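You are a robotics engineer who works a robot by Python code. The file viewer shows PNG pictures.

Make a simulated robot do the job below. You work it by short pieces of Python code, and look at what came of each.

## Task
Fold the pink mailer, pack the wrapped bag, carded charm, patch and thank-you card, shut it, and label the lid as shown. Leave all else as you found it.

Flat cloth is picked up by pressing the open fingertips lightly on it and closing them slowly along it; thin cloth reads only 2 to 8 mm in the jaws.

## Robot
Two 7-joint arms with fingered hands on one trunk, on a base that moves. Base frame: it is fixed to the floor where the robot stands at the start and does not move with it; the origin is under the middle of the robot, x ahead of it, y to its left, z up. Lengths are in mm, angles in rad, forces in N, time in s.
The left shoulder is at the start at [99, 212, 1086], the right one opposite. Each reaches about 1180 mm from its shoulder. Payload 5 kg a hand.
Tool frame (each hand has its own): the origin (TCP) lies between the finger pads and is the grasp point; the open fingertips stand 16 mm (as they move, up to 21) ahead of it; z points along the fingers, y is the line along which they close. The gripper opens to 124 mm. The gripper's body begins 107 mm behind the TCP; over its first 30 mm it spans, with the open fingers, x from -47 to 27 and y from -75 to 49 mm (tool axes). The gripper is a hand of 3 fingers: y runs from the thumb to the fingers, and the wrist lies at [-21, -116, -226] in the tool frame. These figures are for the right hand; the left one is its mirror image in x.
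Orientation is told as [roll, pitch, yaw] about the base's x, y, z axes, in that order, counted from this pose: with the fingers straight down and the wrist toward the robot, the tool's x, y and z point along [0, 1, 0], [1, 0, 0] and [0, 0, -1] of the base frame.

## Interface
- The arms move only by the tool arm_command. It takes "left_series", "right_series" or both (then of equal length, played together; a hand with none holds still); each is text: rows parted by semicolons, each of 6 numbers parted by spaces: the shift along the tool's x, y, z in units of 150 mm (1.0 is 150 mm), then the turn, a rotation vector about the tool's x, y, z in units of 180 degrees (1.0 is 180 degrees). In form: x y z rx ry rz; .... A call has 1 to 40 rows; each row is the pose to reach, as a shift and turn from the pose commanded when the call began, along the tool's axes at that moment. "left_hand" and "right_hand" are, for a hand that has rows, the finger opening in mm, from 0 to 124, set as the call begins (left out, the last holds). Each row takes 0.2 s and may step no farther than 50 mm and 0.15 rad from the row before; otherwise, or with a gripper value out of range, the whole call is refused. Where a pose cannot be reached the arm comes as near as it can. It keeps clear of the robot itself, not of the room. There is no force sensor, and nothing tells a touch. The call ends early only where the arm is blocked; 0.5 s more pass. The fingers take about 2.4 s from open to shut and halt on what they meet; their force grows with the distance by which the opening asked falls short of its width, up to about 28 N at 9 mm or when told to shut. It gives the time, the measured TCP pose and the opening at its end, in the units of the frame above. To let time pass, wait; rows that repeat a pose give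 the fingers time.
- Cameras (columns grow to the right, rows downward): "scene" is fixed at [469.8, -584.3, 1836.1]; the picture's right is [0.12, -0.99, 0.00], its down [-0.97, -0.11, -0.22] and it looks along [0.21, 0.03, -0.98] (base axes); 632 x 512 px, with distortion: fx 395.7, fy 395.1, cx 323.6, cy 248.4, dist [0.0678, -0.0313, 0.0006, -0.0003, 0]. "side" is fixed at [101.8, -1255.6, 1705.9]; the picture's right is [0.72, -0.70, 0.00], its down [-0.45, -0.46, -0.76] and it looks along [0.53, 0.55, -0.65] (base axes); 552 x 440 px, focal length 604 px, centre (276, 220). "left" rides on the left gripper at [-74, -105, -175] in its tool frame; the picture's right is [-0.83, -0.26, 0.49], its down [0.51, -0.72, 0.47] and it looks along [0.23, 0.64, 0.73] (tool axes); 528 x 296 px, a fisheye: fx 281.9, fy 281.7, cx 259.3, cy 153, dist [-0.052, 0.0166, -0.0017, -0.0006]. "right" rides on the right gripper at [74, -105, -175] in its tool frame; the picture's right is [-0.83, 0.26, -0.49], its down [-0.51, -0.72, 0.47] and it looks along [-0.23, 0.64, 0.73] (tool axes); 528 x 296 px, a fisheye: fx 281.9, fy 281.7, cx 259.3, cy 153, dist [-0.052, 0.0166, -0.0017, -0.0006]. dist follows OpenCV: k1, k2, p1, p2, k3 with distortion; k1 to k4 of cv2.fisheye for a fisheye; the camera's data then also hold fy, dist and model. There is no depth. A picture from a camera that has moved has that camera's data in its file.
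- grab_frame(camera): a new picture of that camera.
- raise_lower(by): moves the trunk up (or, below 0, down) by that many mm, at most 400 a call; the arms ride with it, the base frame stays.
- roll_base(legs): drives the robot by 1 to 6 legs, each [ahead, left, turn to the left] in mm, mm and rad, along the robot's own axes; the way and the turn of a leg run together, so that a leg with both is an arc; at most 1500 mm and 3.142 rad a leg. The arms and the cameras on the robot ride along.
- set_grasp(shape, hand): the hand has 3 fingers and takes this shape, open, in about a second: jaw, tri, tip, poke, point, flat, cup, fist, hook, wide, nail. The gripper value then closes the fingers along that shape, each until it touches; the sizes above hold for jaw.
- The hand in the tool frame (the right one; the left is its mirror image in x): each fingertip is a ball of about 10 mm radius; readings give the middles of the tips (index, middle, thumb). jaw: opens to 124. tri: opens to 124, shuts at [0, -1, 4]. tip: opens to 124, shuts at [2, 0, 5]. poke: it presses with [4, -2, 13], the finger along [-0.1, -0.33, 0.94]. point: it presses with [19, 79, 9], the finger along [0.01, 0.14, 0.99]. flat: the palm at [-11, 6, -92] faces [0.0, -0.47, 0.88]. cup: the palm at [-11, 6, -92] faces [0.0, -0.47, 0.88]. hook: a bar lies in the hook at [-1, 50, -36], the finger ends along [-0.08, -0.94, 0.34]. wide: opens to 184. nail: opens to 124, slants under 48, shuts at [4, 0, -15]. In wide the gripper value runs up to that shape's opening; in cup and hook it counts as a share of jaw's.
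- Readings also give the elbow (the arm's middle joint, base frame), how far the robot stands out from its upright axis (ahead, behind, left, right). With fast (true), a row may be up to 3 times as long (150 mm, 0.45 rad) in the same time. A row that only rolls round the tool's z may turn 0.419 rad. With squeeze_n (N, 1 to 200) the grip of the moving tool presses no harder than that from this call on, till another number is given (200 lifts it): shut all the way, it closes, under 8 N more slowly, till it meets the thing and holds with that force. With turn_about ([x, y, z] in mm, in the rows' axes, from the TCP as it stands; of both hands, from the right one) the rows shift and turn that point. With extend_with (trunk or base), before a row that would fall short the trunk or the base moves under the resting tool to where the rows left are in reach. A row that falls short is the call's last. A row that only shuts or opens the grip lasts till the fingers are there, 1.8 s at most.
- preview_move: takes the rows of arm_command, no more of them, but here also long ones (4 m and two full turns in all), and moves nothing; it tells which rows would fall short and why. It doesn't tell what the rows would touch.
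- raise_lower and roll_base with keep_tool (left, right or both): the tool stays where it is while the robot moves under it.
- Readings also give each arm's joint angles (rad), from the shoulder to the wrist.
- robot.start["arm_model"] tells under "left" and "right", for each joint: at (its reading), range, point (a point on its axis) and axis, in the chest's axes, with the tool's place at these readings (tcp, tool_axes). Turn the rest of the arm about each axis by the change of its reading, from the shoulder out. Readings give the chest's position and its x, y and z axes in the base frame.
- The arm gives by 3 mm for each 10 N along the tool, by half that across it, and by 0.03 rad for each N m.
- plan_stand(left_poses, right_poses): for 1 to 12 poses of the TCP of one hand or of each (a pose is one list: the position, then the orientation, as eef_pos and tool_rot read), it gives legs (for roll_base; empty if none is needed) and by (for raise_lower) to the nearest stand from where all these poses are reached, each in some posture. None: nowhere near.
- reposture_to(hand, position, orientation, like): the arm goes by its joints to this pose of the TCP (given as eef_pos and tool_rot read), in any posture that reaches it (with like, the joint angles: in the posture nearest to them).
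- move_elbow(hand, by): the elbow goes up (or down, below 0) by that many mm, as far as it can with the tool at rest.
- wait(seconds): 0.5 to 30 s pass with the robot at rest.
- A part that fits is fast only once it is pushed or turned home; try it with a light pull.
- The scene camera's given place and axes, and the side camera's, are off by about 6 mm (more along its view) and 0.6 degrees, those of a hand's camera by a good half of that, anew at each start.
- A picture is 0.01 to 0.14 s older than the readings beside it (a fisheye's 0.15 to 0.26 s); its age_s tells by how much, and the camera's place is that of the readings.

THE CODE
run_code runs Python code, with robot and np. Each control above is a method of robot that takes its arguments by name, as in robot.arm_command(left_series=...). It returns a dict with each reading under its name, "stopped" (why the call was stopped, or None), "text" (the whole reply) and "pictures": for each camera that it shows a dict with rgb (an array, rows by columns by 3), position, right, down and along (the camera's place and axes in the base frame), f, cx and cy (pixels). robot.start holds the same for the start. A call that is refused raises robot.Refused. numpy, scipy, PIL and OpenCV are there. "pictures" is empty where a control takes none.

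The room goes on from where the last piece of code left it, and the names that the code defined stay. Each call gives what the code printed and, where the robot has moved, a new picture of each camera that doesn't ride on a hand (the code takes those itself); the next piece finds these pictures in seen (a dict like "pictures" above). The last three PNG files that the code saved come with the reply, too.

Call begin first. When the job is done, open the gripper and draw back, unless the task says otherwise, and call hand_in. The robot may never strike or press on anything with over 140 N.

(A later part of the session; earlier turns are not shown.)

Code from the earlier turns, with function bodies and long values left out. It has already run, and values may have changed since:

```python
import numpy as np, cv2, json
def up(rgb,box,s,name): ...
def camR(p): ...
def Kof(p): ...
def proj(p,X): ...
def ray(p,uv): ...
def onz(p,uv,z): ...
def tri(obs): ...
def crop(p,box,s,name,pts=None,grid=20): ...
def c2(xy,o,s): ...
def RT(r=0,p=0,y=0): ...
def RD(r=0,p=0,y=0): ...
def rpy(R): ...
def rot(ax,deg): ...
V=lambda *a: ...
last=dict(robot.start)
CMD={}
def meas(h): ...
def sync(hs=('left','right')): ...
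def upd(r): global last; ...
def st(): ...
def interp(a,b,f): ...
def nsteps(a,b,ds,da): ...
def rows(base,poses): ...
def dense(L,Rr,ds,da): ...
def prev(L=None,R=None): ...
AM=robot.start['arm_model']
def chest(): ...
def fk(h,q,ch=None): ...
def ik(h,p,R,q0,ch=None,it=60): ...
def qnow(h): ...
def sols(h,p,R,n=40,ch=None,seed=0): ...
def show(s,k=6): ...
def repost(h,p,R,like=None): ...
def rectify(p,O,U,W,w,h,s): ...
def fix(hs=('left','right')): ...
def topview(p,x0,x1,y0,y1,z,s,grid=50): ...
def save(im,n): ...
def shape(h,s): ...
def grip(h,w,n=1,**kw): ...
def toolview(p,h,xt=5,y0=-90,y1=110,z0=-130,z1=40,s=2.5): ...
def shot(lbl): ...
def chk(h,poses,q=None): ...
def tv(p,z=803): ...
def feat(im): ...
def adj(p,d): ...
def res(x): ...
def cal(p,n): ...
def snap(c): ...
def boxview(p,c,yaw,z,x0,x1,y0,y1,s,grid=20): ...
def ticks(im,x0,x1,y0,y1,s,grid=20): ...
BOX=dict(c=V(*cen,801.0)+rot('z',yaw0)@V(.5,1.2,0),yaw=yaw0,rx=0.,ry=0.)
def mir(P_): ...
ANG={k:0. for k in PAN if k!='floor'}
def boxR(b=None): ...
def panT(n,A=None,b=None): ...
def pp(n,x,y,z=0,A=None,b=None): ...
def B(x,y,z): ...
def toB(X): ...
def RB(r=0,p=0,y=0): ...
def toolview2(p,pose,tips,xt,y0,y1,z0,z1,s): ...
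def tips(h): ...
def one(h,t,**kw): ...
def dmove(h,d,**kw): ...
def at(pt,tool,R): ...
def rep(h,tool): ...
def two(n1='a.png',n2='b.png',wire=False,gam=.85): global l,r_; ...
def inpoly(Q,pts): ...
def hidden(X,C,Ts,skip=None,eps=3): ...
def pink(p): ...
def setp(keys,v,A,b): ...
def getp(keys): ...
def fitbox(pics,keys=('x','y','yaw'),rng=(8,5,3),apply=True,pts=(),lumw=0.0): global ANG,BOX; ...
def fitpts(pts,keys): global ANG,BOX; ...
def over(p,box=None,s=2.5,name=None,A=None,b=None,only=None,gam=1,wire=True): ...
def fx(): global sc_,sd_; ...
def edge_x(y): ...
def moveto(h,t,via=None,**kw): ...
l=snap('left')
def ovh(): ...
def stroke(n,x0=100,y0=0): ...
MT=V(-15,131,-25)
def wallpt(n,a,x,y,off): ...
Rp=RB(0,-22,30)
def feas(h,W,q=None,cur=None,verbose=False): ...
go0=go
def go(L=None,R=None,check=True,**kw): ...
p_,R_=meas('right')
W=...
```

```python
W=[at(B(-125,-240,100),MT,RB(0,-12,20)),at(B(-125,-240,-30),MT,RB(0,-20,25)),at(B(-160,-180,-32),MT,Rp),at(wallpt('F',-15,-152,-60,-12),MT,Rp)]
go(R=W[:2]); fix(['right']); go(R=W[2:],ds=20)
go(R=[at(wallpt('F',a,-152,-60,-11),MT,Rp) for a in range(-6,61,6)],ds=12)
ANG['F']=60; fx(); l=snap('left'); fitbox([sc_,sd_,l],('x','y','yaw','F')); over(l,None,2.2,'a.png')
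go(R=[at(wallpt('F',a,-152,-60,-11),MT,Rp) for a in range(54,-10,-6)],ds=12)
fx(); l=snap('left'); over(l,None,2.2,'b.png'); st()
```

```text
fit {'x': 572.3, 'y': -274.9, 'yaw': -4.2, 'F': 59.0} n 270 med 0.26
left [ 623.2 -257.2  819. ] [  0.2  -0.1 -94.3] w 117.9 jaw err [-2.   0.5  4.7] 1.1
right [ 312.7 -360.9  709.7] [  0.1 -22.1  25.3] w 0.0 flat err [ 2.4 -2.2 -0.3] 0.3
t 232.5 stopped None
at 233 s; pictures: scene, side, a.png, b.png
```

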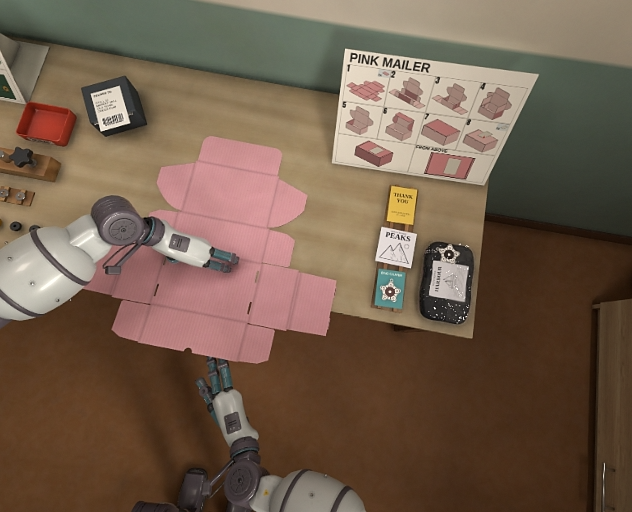

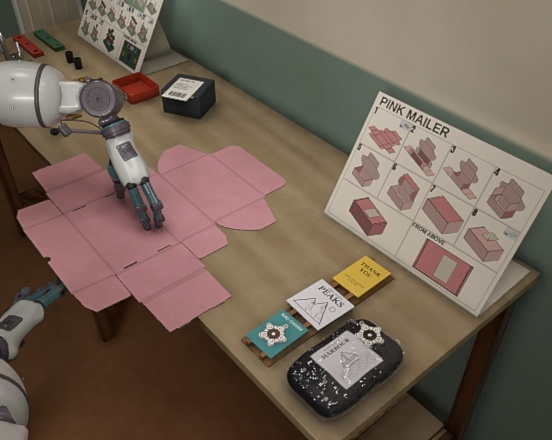

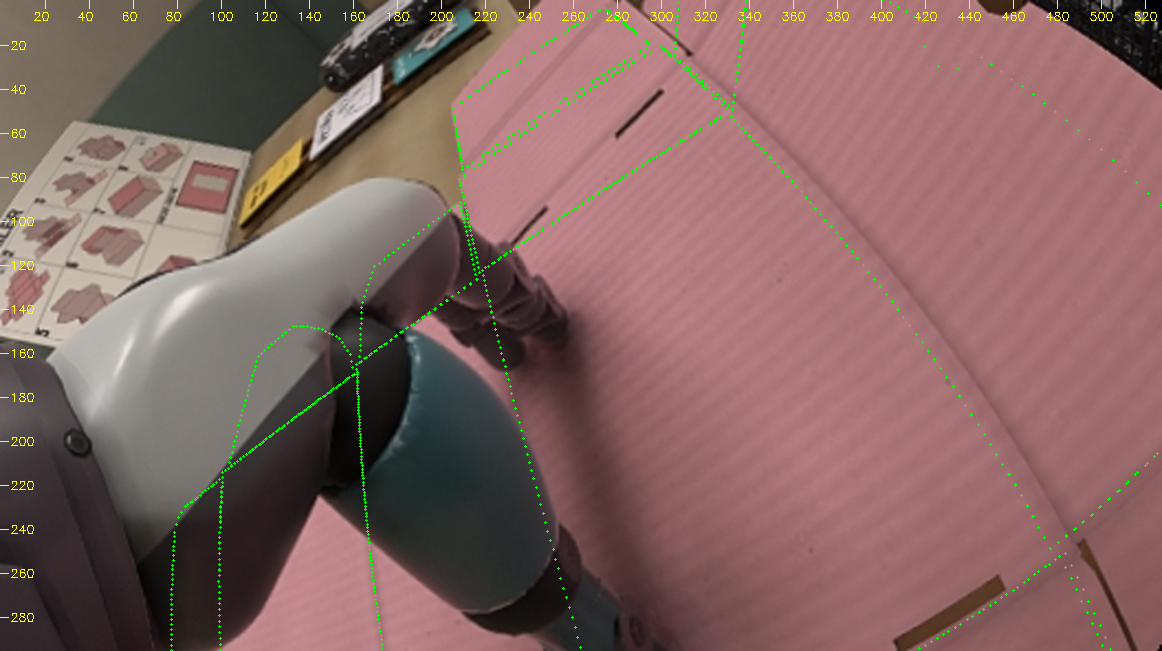

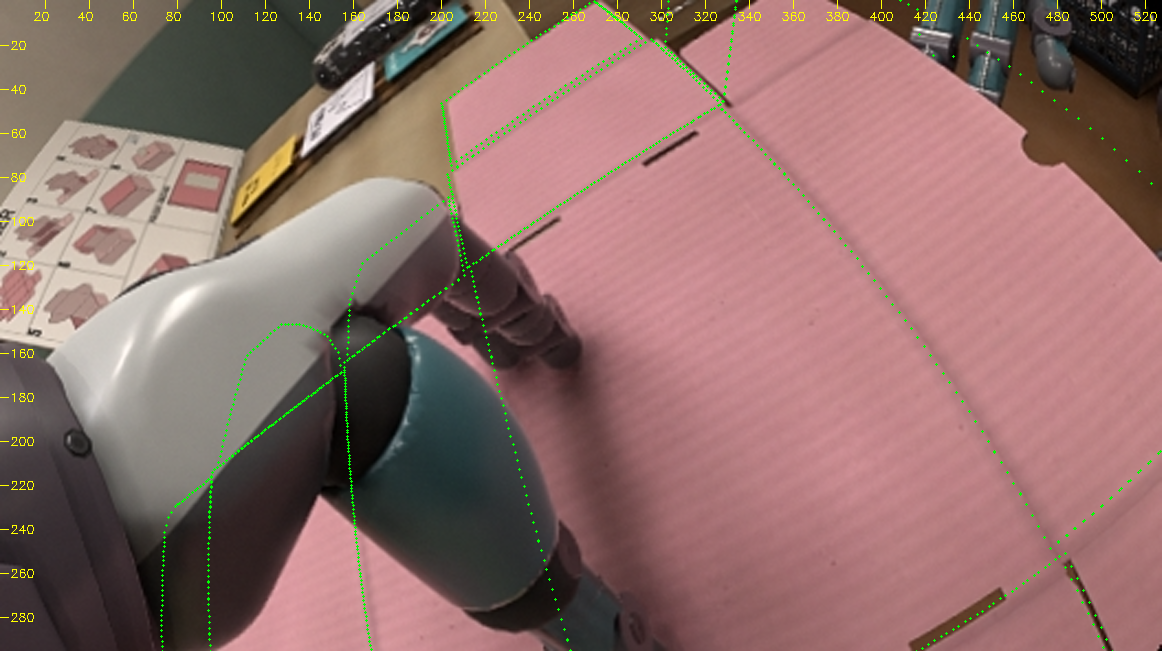

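```python
ANG['F']=3; r_=snap('right'); fitbox([sc_,sd_,l,r_],('x','y','yaw','F','eFL','eFR')); over(r_,None,2.2,'a.png');over(sd_,(10,60,340,340),3.5,'b.png')
print(last['left_fingertips'])
```

```text
fit {'x': 570.1, 'y': -272.4, 'yaw': -4.5, 'F': 3.9, 'eFL': 13.0, 'eFR': -5.4} n 480 med 0.54
[[-7.1, 58.1, 7.2], [16.4, 74.2, 3.5], [0.3, -73.1, 2.0]]
at 233 s; pictures: a.png, b.png
```

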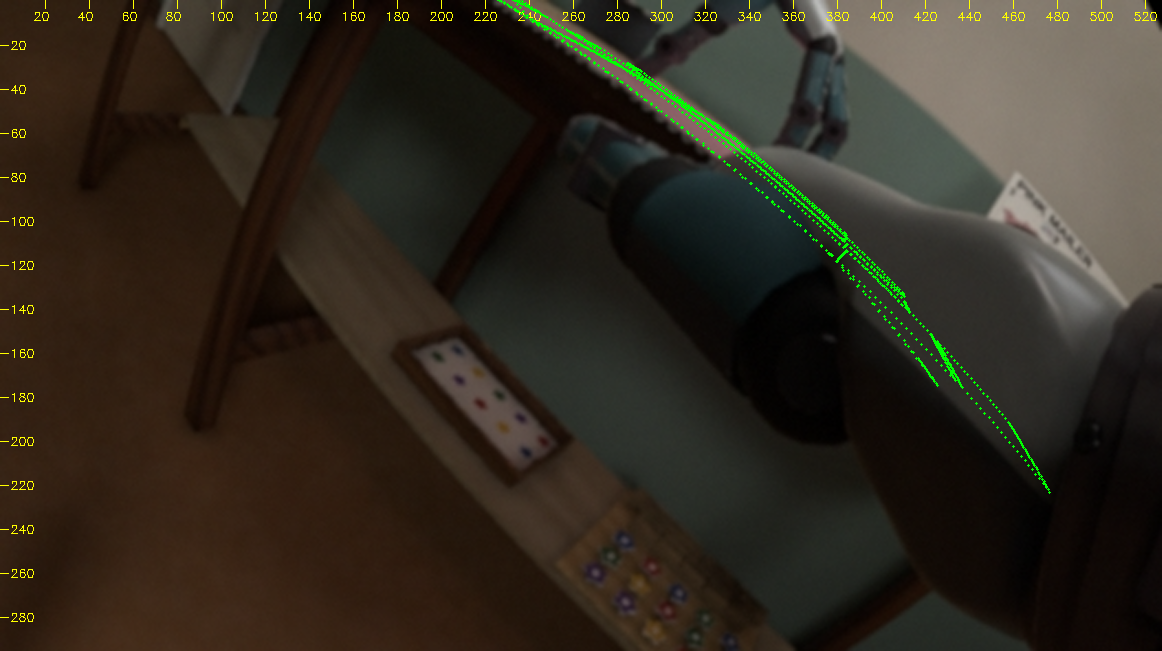

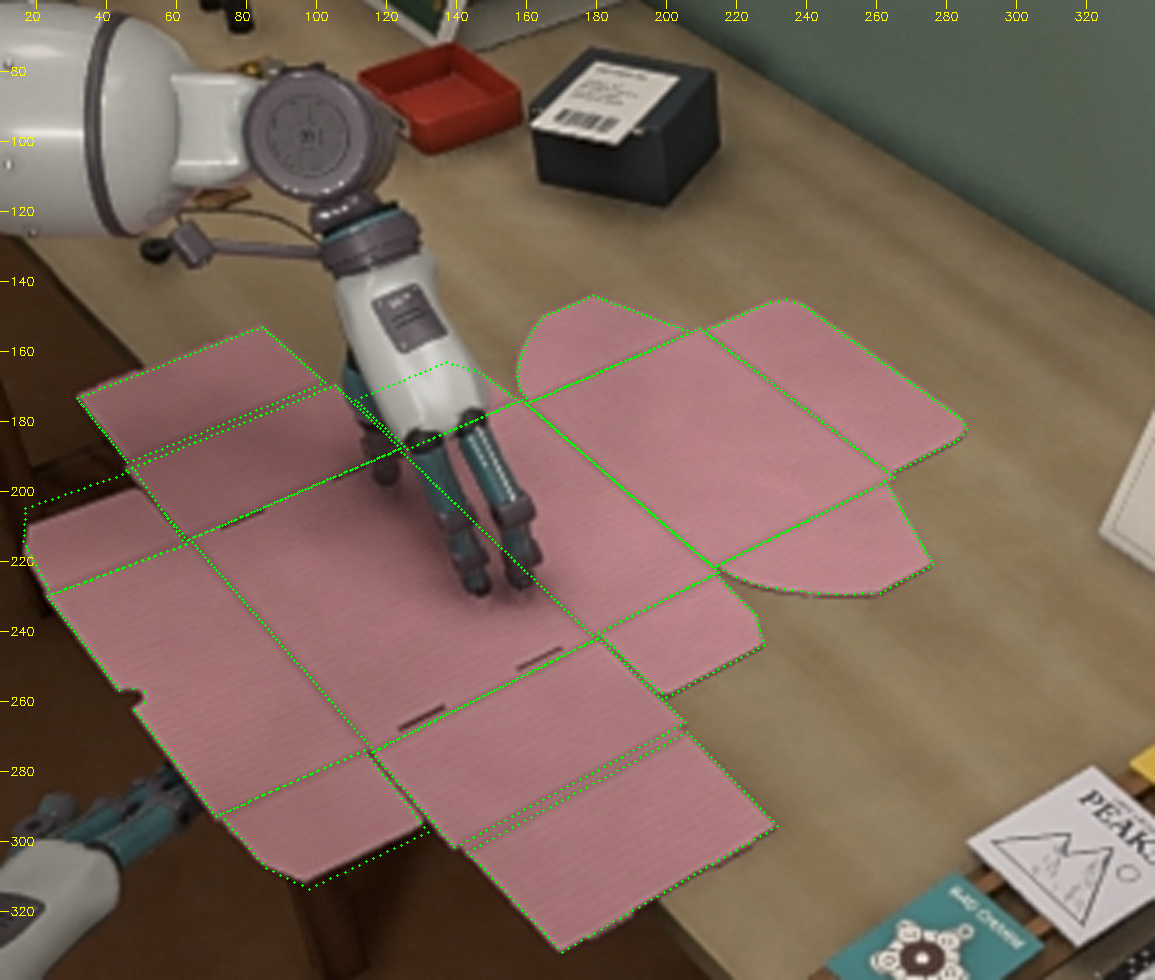

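```python
ANG['eFL']=ANG['eFR']=0
dmove('left',(0,0,20)); moveto('left',(B(5,20,35),RB(0,0,-90)),w=124)
go(L=(B(5,20,13),RB(0,0,-90)),ds=6); st(); print(last['left_fingertips'])
def arcF(a0,a1,r=78,y=-40,step=6,R=None):
    n=int(np.ceil(abs(a1-a0)/step))+1
    go(R=[at(wallpt('F',a,-77.5-r,y,-11),MT,Rp if R is None else R) for a in np.linspace(a0,a1,n)],ds=14)
arcF(-6,90)
ANG['F']=90; fx(); l=snap('left'); r_=snap('right'); fitbox([sc_,sd_,l,r_],('x','y','yaw','F')); over(l,None,2.2,'a.png'); over(sd_,(10,60,340,340),3.5,'b.png')
arcF(90,20)
fx(); l=snap('left'); r_=snap('right'); over(sd_,(10,60,340,340),3.5,'c.png'); st()
```

```text
left [ 576.8 -254.4  817.3] [ -0.1  -1.  -94.7] w 120.5 jaw err [ 0.2 -1.5  4.5] 1.0
right [ 313.1 -359.1  709.9] [  0.1 -22.   25.3] w 0.0 flat err [ 2.8 -0.4 -0.1] 0.4
t 236.6 stopped None
[[-9.1, 71.0, 3.1], [16.0, 71.2, 3.5], [0.3, -73.1, 2.0]]
fit {'x': 575.8, 'y': -274.1, 'yaw': -4.1, 'F': 91.9} n 568 med 0.6
left [ 576.7 -254.2  816.9] [ -0.1  -1.2 -94.7] w 116.3 jaw err [ 0.1 -1.3  4.1] 1.2
right [ 312.1 -339.7  744.3] [  0.1 -22.1  25.3] w 0.0 flat err [ 0.9 -1.7 -0.8] 0.4
t 246.2 stopped None
at 247 s; pictures: scene, side, a.png, b.png, c.png
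```

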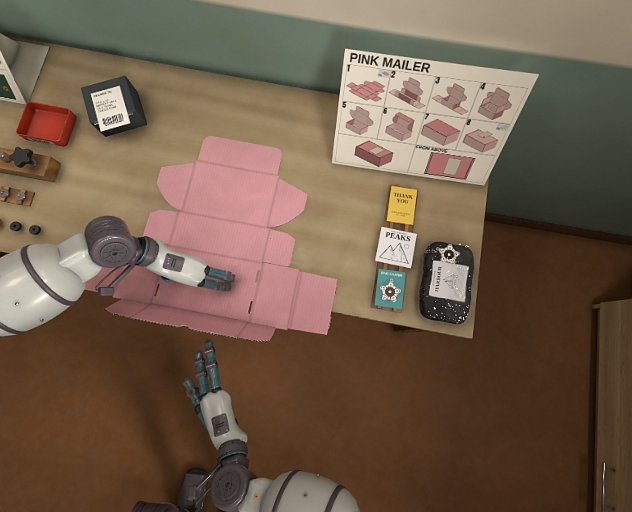

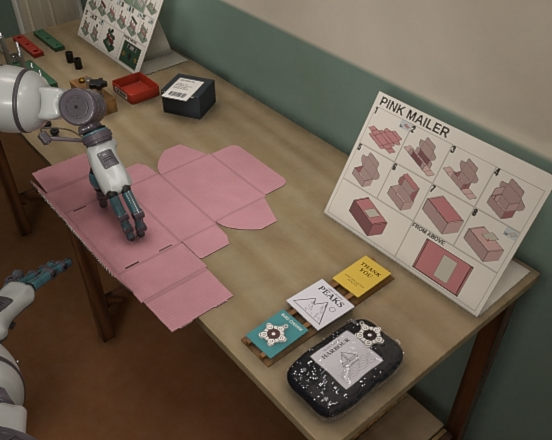

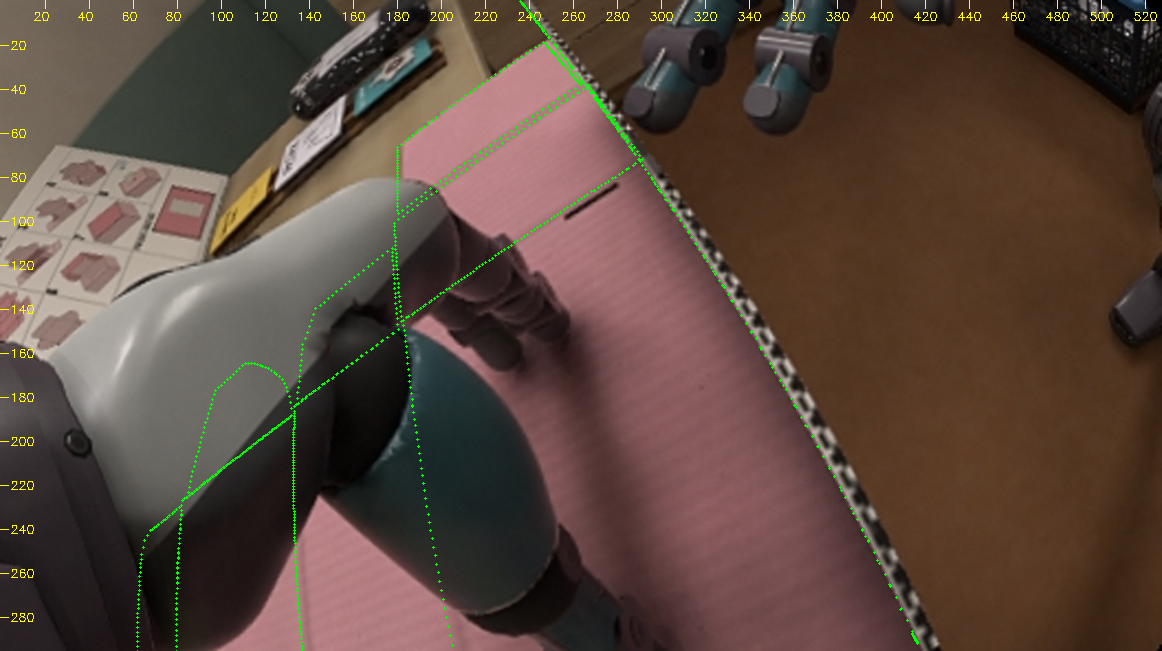

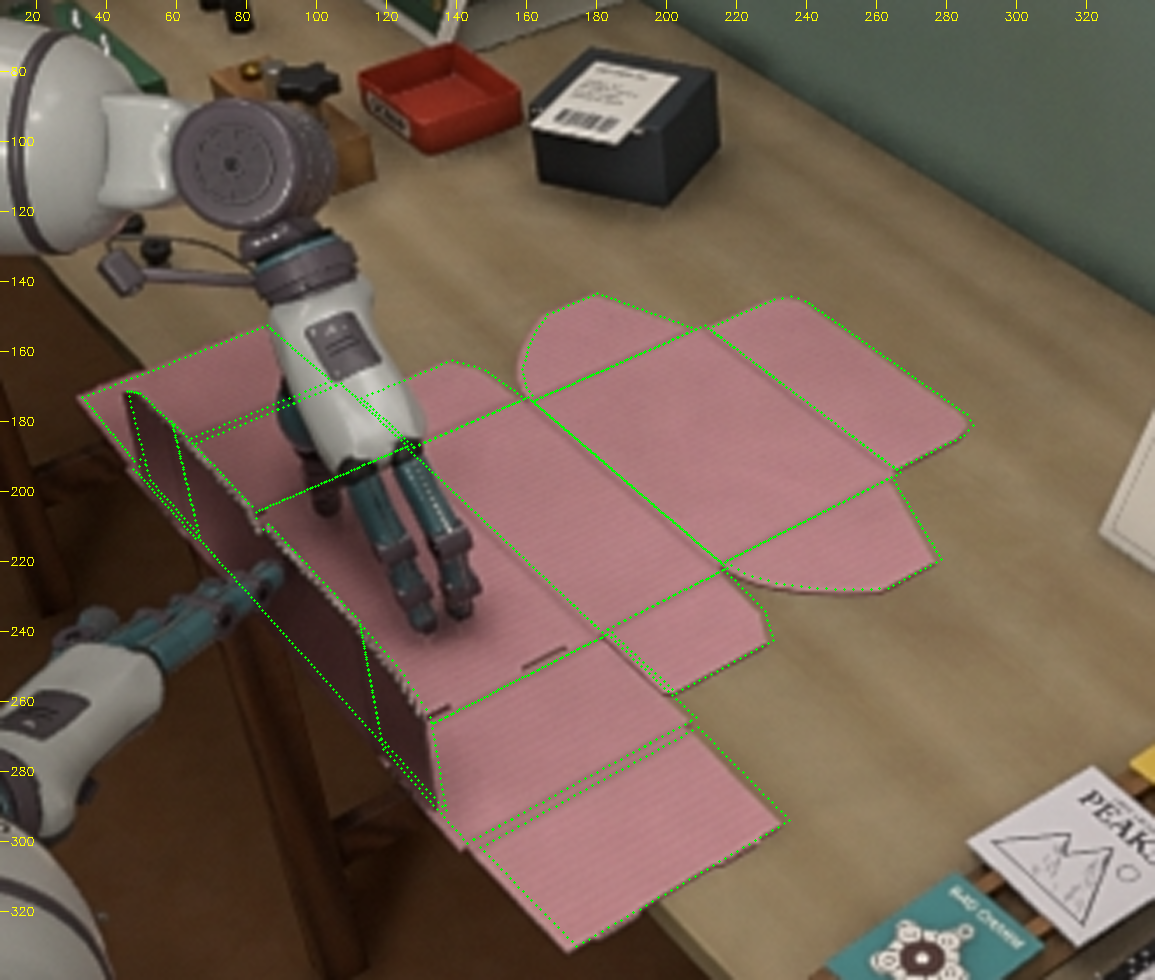

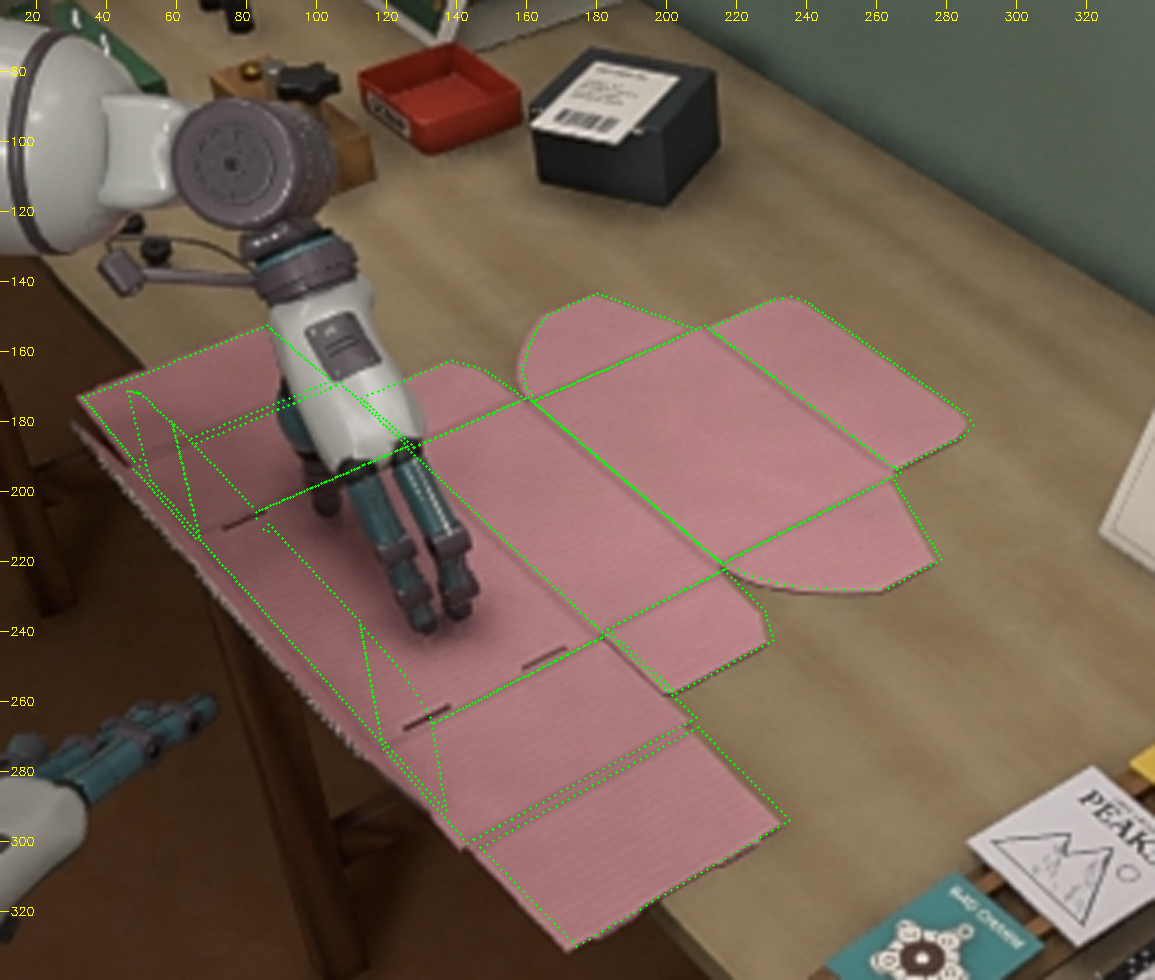

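```python
ANG['F']=55; fitbox([sc_,sd_,l],('x','y','yaw','F'))
arcF(20,118)
ANG['F']=118; fx(); l=snap('left'); fitbox([sc_,sd_,l],('x','y','yaw','F')); over(sd_,(10,60,340,340),3.5,'b.png')
arcF(118,50)
ANG['F']=78; fx(); l=snap('left'); r_=snap('right'); fitbox([sc_,sd_,l],('x','y','yaw','F')); over(sd_,(10,60,340,340),3.5,'c.png'); over(l,None,2.2,'a.png'); st()
```

```text
fit {'x': 571.1, 'y': -273.8, 'yaw': -4.2, 'F': 67.1} n 472 med 0.63
fit {'x': 570.2, 'y': -273.9, 'yaw': -4.2, 'F': 118.7} n 453 med 0.68
fit {'x': 569.6, 'y': -273.7, 'yaw': -4.1, 'F': 88.3} n 488 med 0.62
left [ 576.9 -254.2  816.8] [ -0.1  -1.1 -94.7] w 113.9 jaw err [ 0.3 -1.3  4. ] 1.2
right [ 325.5 -341.6  779.4] [  0.1 -22.1  25.4] w 0.0 flat err [ 1.4 -2.6 -2. ] 0.3
t 257.9 stopped None
at 258 s; pictures: scene, side, b.png, c.png, a.png
```

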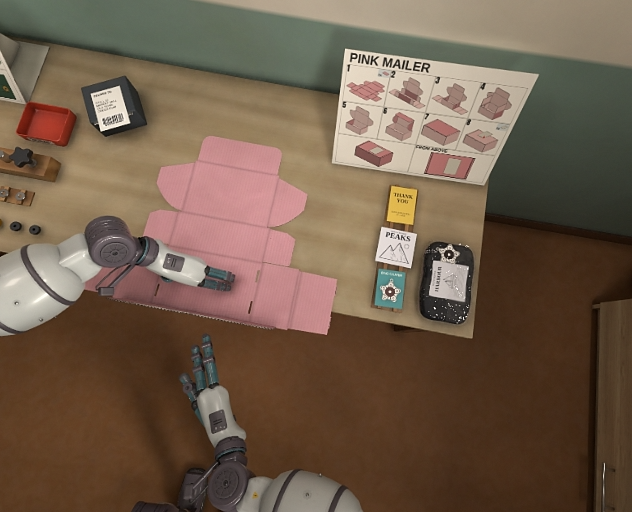

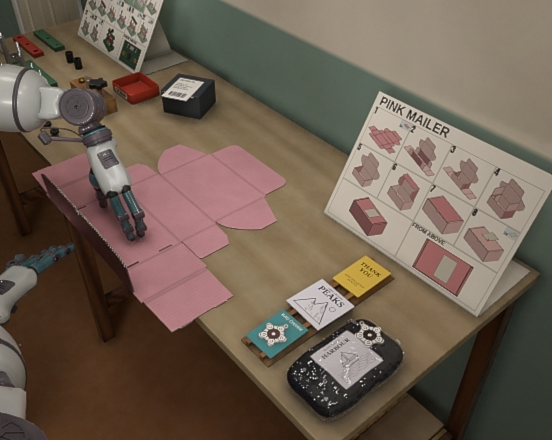

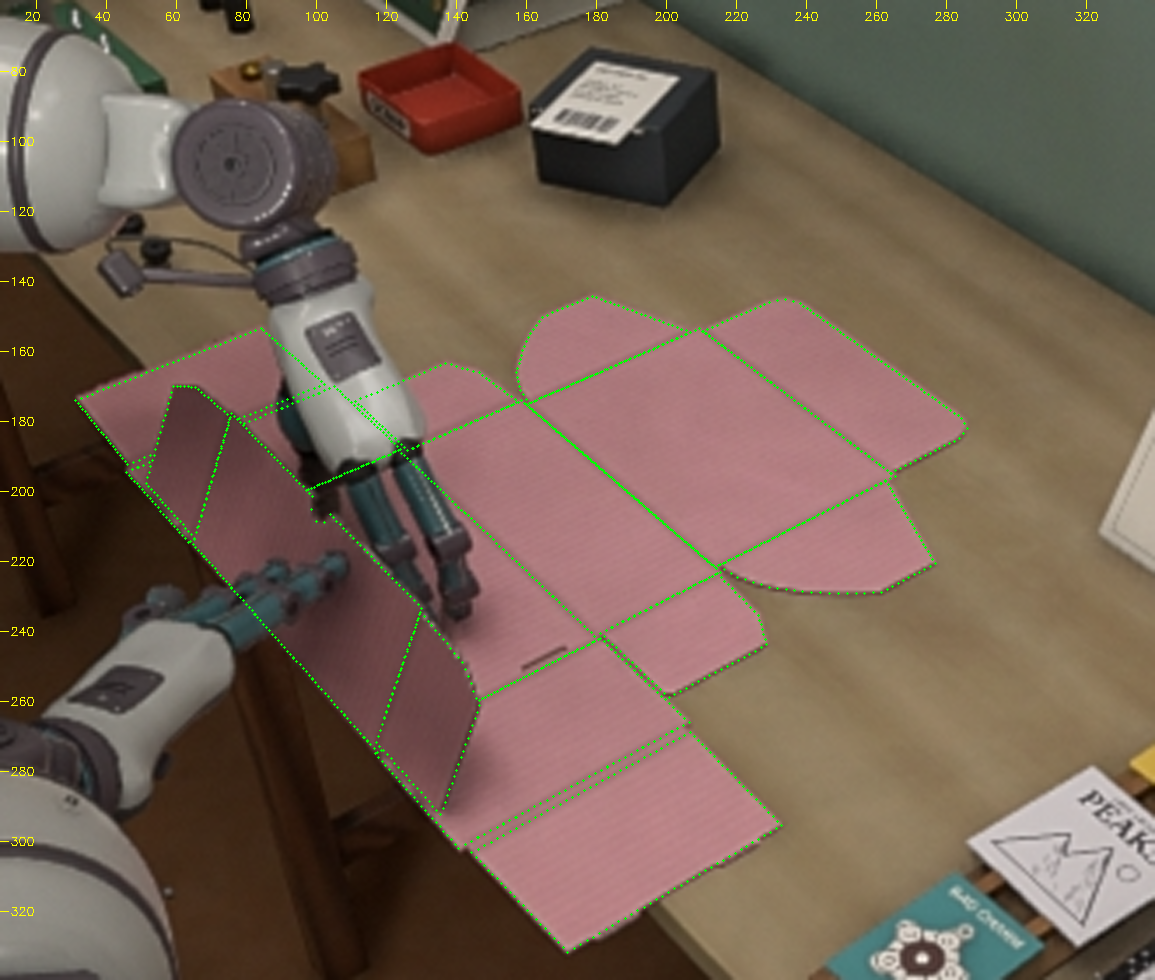

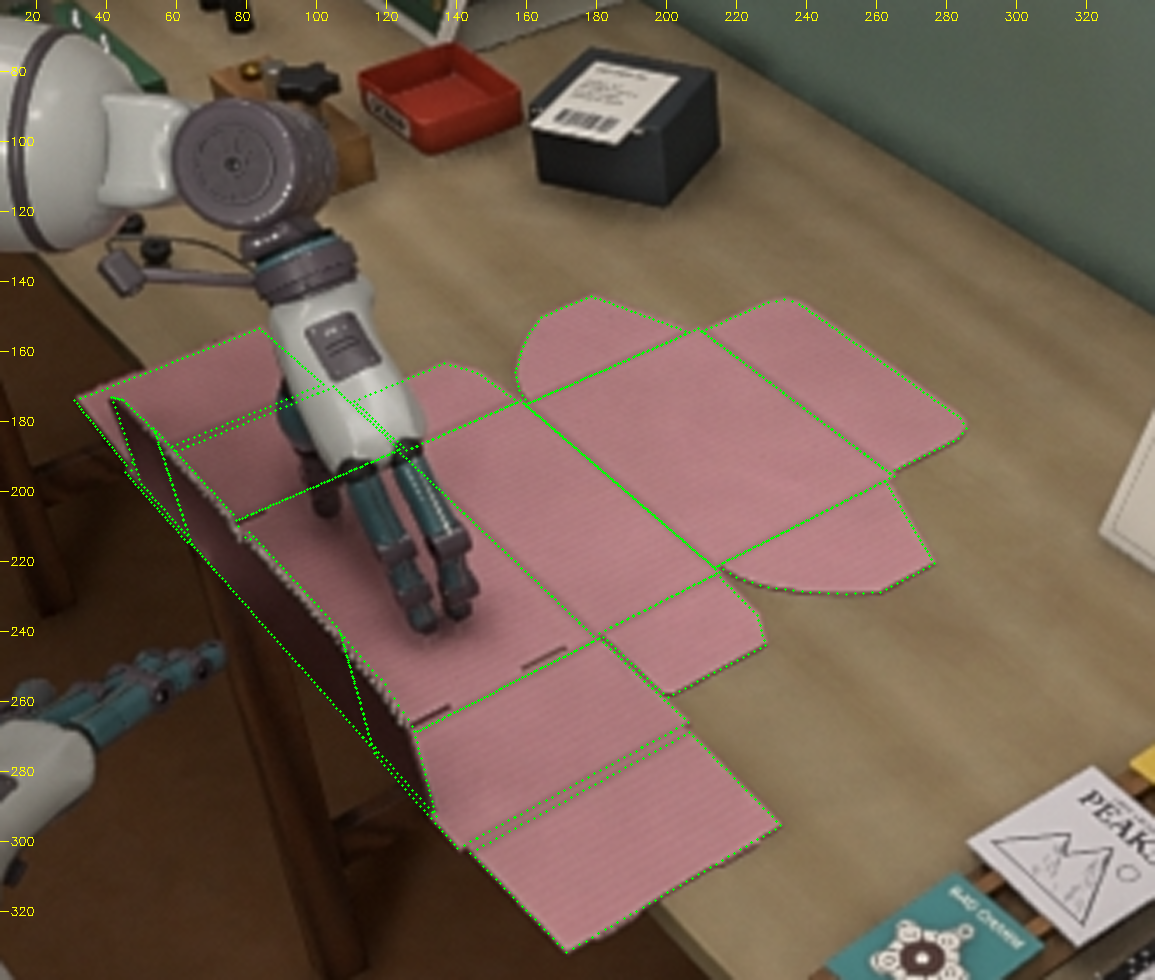

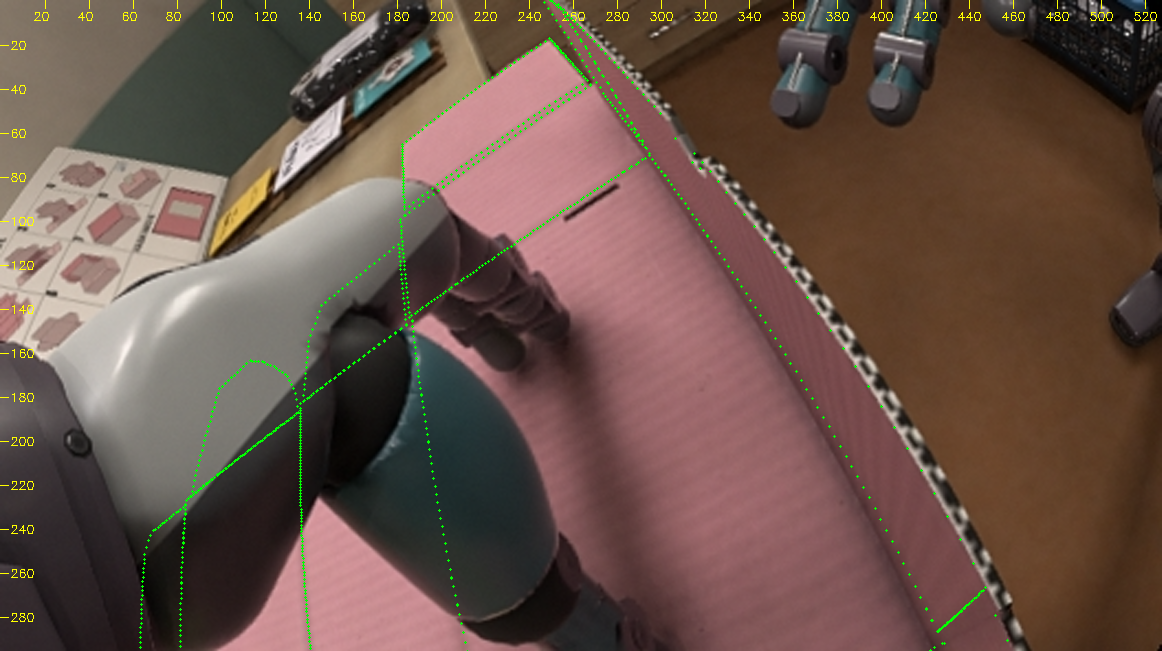

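```python
go(R=[at(B(-175,-120,60),MT,Rp),at(B(-140,-300,90),MT,RB(0,-15,35)),at(B(0,-330,140),MT,RB(0,-12,55)),at(B(200,-290,120),MT,RB(0,-12,75))])
dmove('left',(0,0,130)); shape('left','tip')
EX=-ovh(); print(EX)
TT=V(0,0,17)
Rl=RB(0,0,-80)
moveto('left',at(B(-58,275,15),TT,Rl),via=[at(B(-30,275,130),TT,Rl)],w=30)
def seesaw(t,x=-58,y=275):
    d=x-EX; return at(B(EX+d*np.cos(np.radians(t)),y,2+d*np.sin(np.radians(t))),TT,Rl)
go(L=[seesaw(t) for t in (0,5,10,15)],ds=4); rep('left',TT)
fx(); r_=snap('right'); over(r_,None,2.2,'a.png',wire=False); over(sd_,(10,60,340,340),3.5,'c.png'); print(last['right_elbow'],last['left_elbow'])
```

```text
infeasible right waypoint 3 [1.93, 0.46, -1.75, 0.13, 2.65, -1.5, -1.73]
Traceback (most recent call last):
  File "code40", line 2, in <module>
    go(R=[at(B(-175,-120,60),MT,Rp),at(B(-140,-300,90),MT,RB(0,-15,35)),at(B(0,-330,140),MT,RB(0,-12,55)),at(B(200,-290,120),MT,RB(0,-12,75))])
    ~~^^^^^^^^^^^^^^^^^^^^^^^^^^^^^^^^^^^^^^^^^^^^^^^^^^^^^^^^^^^^^^^^^^^^^^^^^^^^^^^^^^^^^^^^^^^^^^^^^^^^^^^^^^^^^^^^^^^^^^^^^^^^^^^^^^^^^^^^^
  File "code35", line 17, in go
    if w is not None and not feas(h,w): raise RuntimeError('not moved')
                                        ^^^^^^^^^^^^^^^^^^^^^^^^^^^^^^^
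RuntimeError: not moved
at 258 s; pictures: none, as the robot has not moved
```

```python
go(R=[at(B(-175,-120,60),MT,Rp),at(B(-140,-300,90),MT,RB(0,-15,35)),at(B(-40,-330,150),MT,RB(0,-12,55))])
dmove('left',(0,0,130)); shape('left','tip')
go(L=(B(-60,200,150),RB(0,0,-80)))
r=upd(robot.roll_base(legs=[[160,0,0]])); sync(); print(last['robot x, y, heading'])
go(R=at(B(200,-290,120),MT,RB(0,-12,75))); fix(['right'])
fx(); fitbox([sc_,sd_],('x','y','yaw','F'))
EX=-ovh(); print(EX)
TT=V(0,0,17)
Rl=RB(0,0,-80)
moveto('left',at(B(-58,275,15),TT,Rl),via=[at(B(-30,275,100),TT,Rl)],w=30)
def seesaw(t,x=-58,y=275):
    d=x-EX; return at(B(EX+d*np.cos(np.radians(t)),y,2+d*np.sin(np.radians(t))),TT,Rl)
go(L=[seesaw(t) for t in (0,5,10,15)],ds=4); rep('left',TT)
fx(); r_=snap('right'); over(r_,None,2.2,'a.png',wire=False); over(sd_,(10,60,340,340),3.5,'c.png'); print(last['right_elbow'],last['left_elbow'])
```

```text
[-70.0, -240.6, -0.051]
fit {'x': 570.6, 'y': -272.4, 'yaw': -4.3, 'F': 87.6} n 445 med 0.56
-13.246418715892332
left [-57.6 274.3  -9.4] cmd [-56.5 275.   -9.6] 30.1 [[-1.5, 24.0, 5.2], [13.9, -3.9, -56.1], [0.8, -26.7, 4.6]]
[226.7, -878.9, 1164.2] [215.6, 403.9, 1132.3]
at 279 s; pictures: scene, side, a.png, c.png
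```

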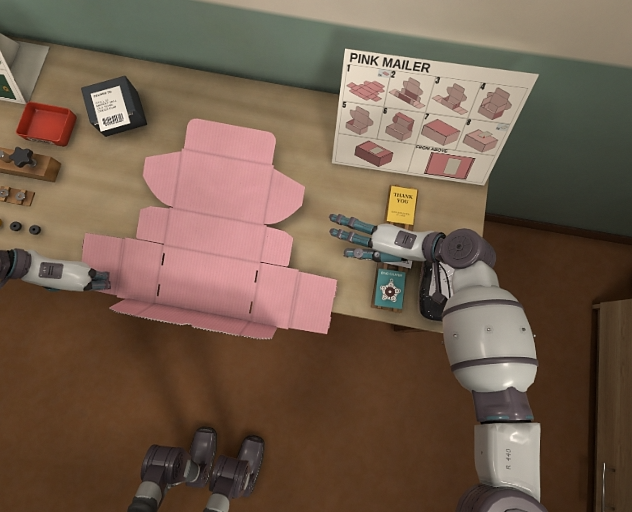

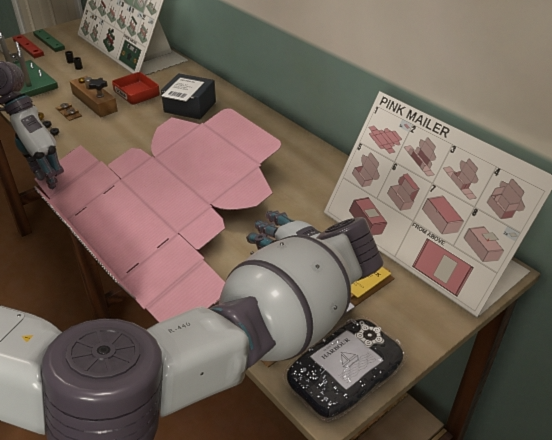

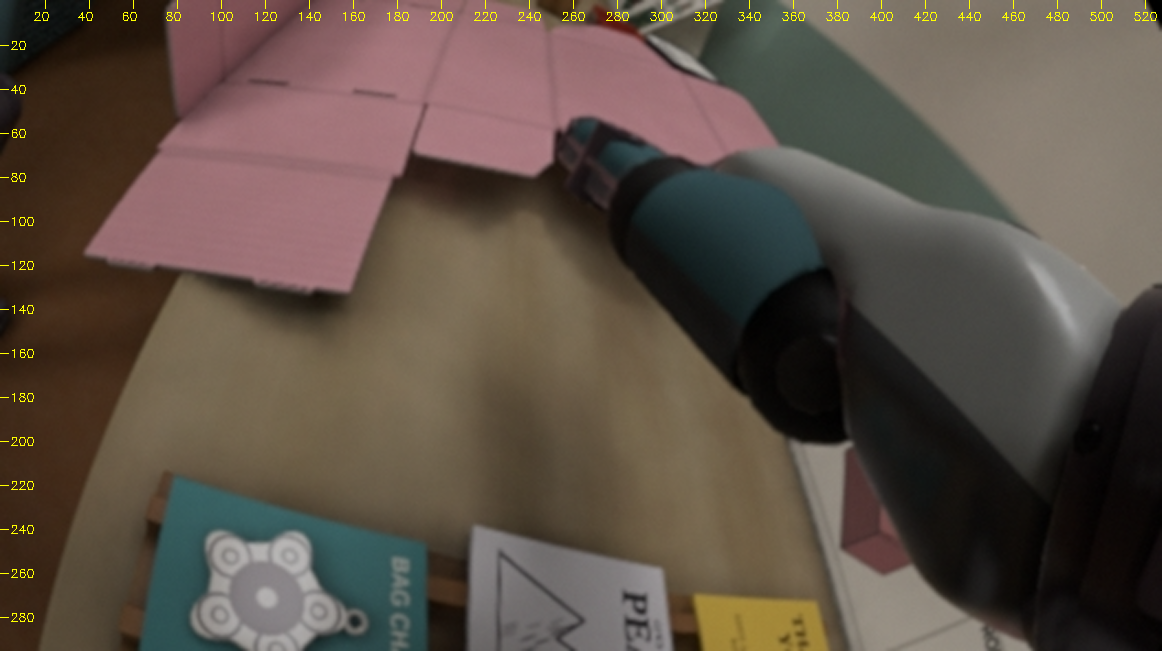

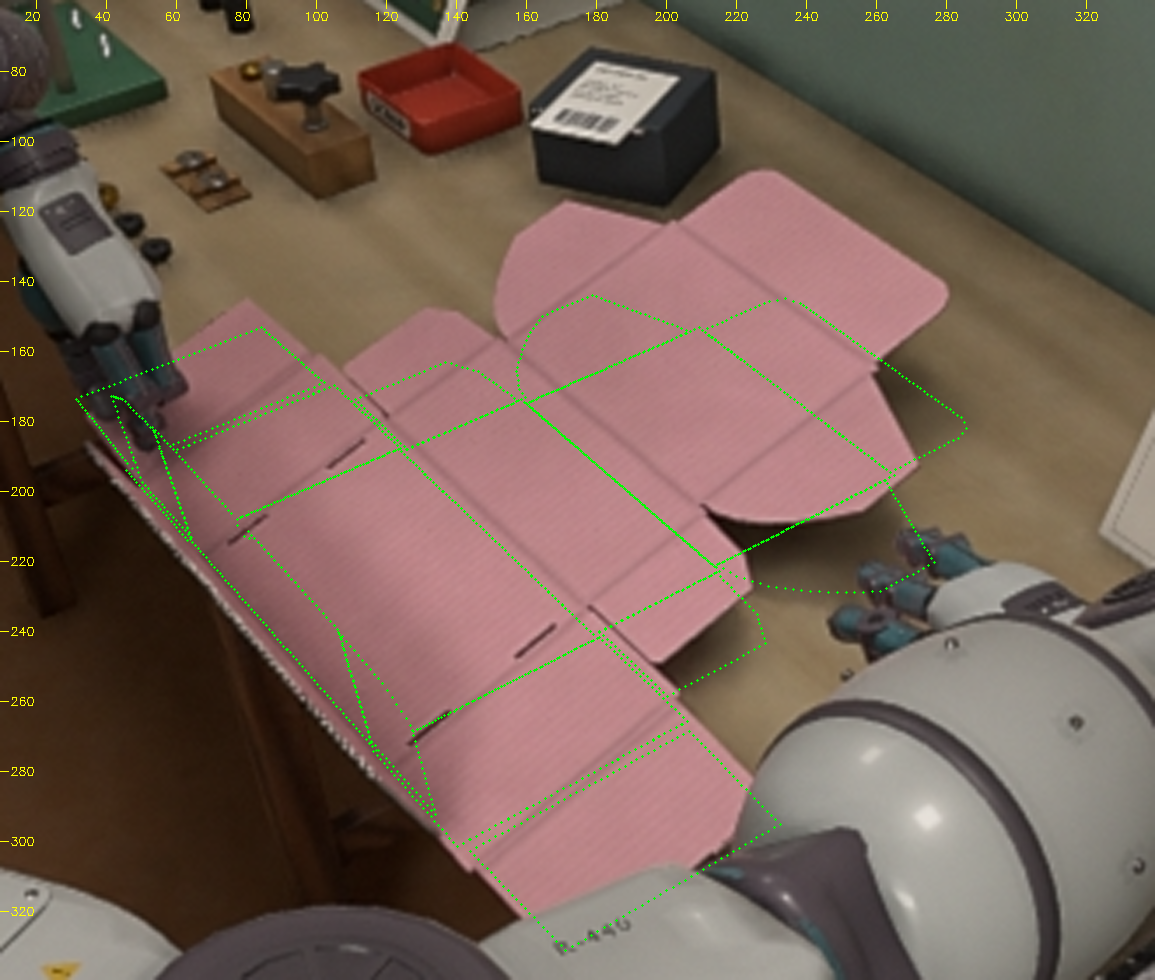

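```python
BOX0=dict(BOX); BOX0['c']=BOX['c'].copy()
BOX['ry']=-15; BOX['c']=BOX['c']+V(0,0,3.5)
fitbox([sc_,sd_],('x','y','z','yaw','ry','B','lid'))
for q in [(243,-205),(288,-205),(200,-165)]: print(toB(pp('dR',*q)))
print(toB(pp('eBR',160,-198)),toB(pp('eBR',90,-198)))
Rb=RB(0,-14,80)
go(R=[at(B(265,-250,60),MT,Rb),at(B(265,-235,22),MT,Rb)],ds=20); fix(['right'])
go(R=at(B(265,-130,22),MT,Rb),ds=12); rep('right',MT); print(last['right_elbow'])
go(L=[seesaw(t) for t in (10,5,0)]+[at(B(-58,275,30),TT,Rl)],ds=4)
fx(); r_=snap('right'); BOX=dict(BOX0); ANG['B']=10; ANG['lid']=3; ANG['dR']=5; fitbox([sc_,sd_],('x','y','yaw','ry','z','B','lid','dR'))
over(r_,None,2.2,'a.png'); over(sd_,(10,60,340,340),3.5,'c.png')
```

```text
fit {'x': 568.1, 'y': -275.0, 'z': 807.4, 'yaw': -4.3, 'ry': -18.8, 'B': -0.8, 'lid': -1.1} n 418 med 0.62
[ 231.2 -205.    82.4]
[ 274.3 -205.    95.5]
[ 190.  -165.    69.9]
[ 151.9 -198.    58. ] [  85.3 -198.    36.4]
right [ 263.6 -128.8   20.7] cmd [ 265. -130.   22.] 0.0 [[15.9, 115.1, -25.7], [-14.5, 131.3, -23.9], [50.8, 69.3, -57.3]]
[339.1, -771.3, 1084.6]
fit {'x': 569.5, 'y': -274.8, 'yaw': -4.3, 'ry': -16.2, 'z': 807.3, 'B': -1.4, 'lid': -0.8, 'dR': -0.1} n 430 med 0.21
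at 288 s; pictures: scene, side, a.png, c.png
```

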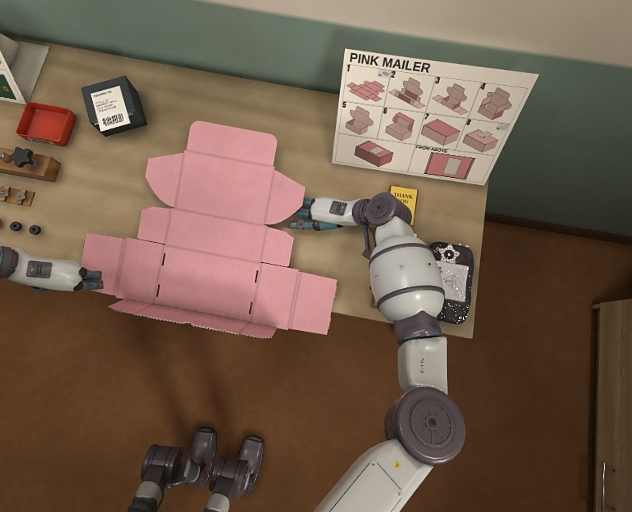

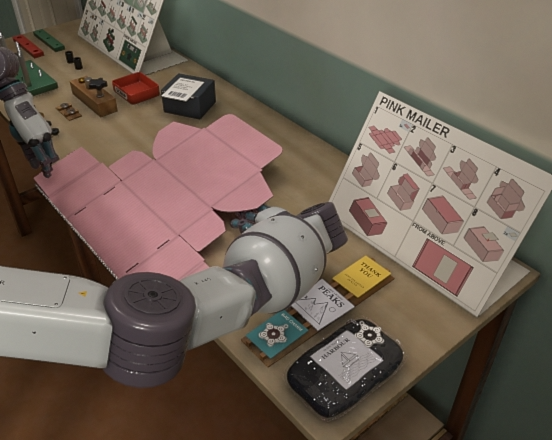

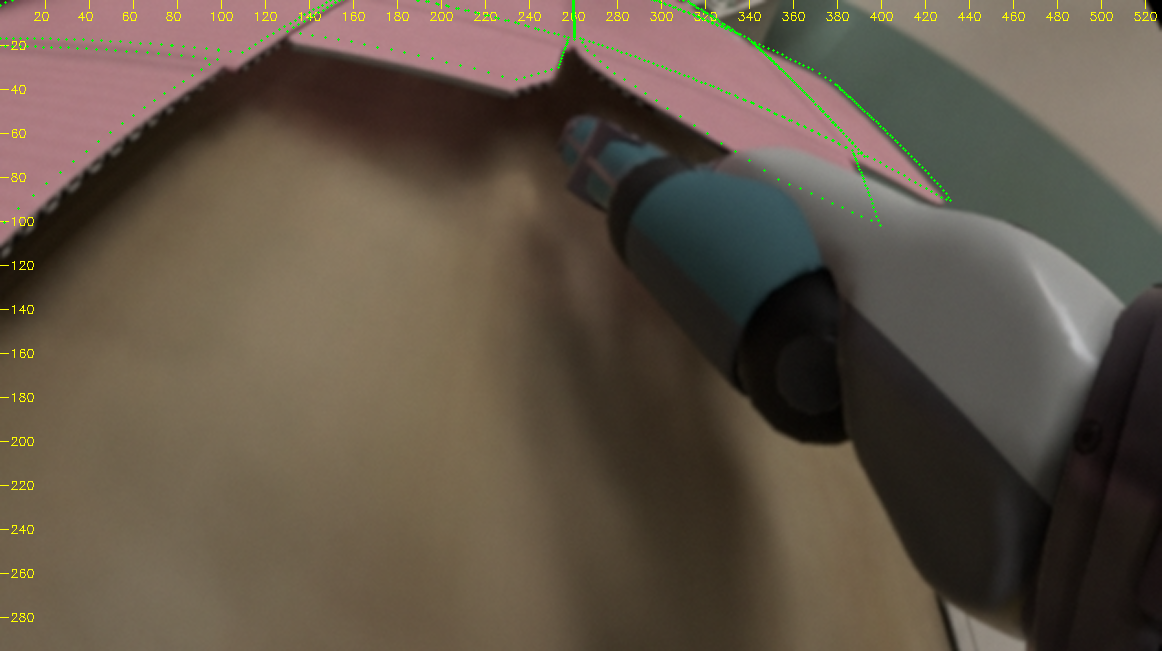

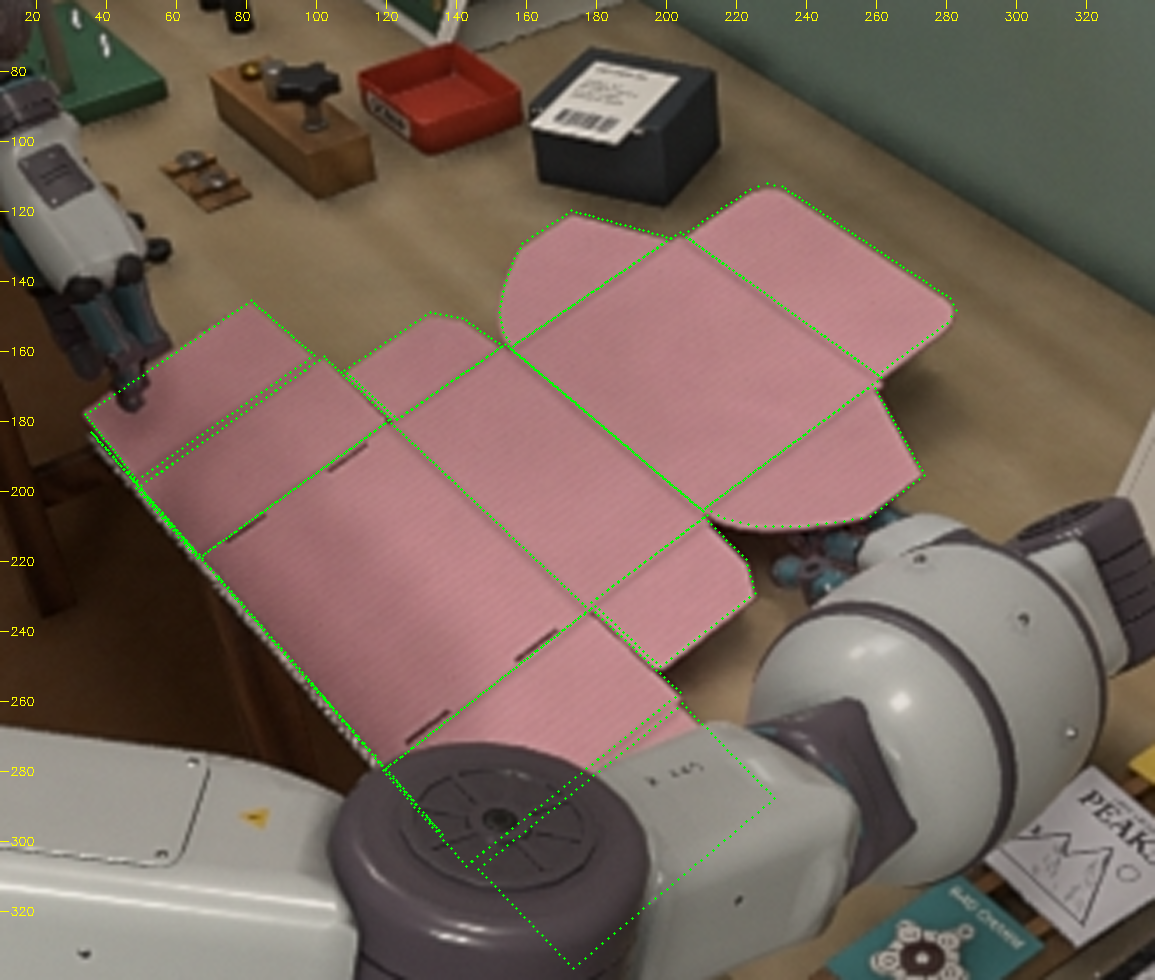

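```python
def RBw(M): return rot('z',BOX['yaw'])@M   # box-frame rotation -> base
go(L=at(B(-40,275,140),TT,Rl)); shape('left','jaw')
Rh=RBw(rot('y',-20)@RD(0,-2,-90))
HT=V(-4,0,3)
moveto('left',at(B(22,-10,50),HT,Rh),via=[at(B(22,20,150),HT,Rh)],w=124)
go(L=at(B(22,-10,7),HT,Rh),ds=6); rep('left',HT)
BOX=dict(BOX0); ANG.update(B=20,lid=8,dR=8); fx(); fitbox([sc_,sd_],('x','y','yaw','B','lid','dR'))
over(sd_,(10,60,340,340),3.5,'c.png')
def backpose(a,roll=.6,r=188,y=-130,z0=21):
    p=rot('y',-a)@V(r,0,z0)+V(77.5,y,1)
    return at(B(*p),MT,RBw(rot('y',-a*roll)@RD(0,-14,80)))
feas('right',[backpose(a) for a in range(0,115,5)],verbose=True)
```

```text
left [ 21.3 -10.5  11.2] cmd [ 22. -10.   7.] 124.3 [[-7.5, 71.5, 4.1], [14.8, 71.0, 4.9], [2.0, -73.3, 2.2]]
fit {'x': 561.9, 'y': -270.2, 'yaw': -3.9, 'B': 14.1, 'lid': 0.6, 'dR': 15.2} n 411 med 0.73
right ok margin 0.13 lowest elbow 1063 [0.63, 1.29, -0.5, 2.16, 2.73, -0.16, -2.77]
at 295 s; pictures: scene, side, c.png
```

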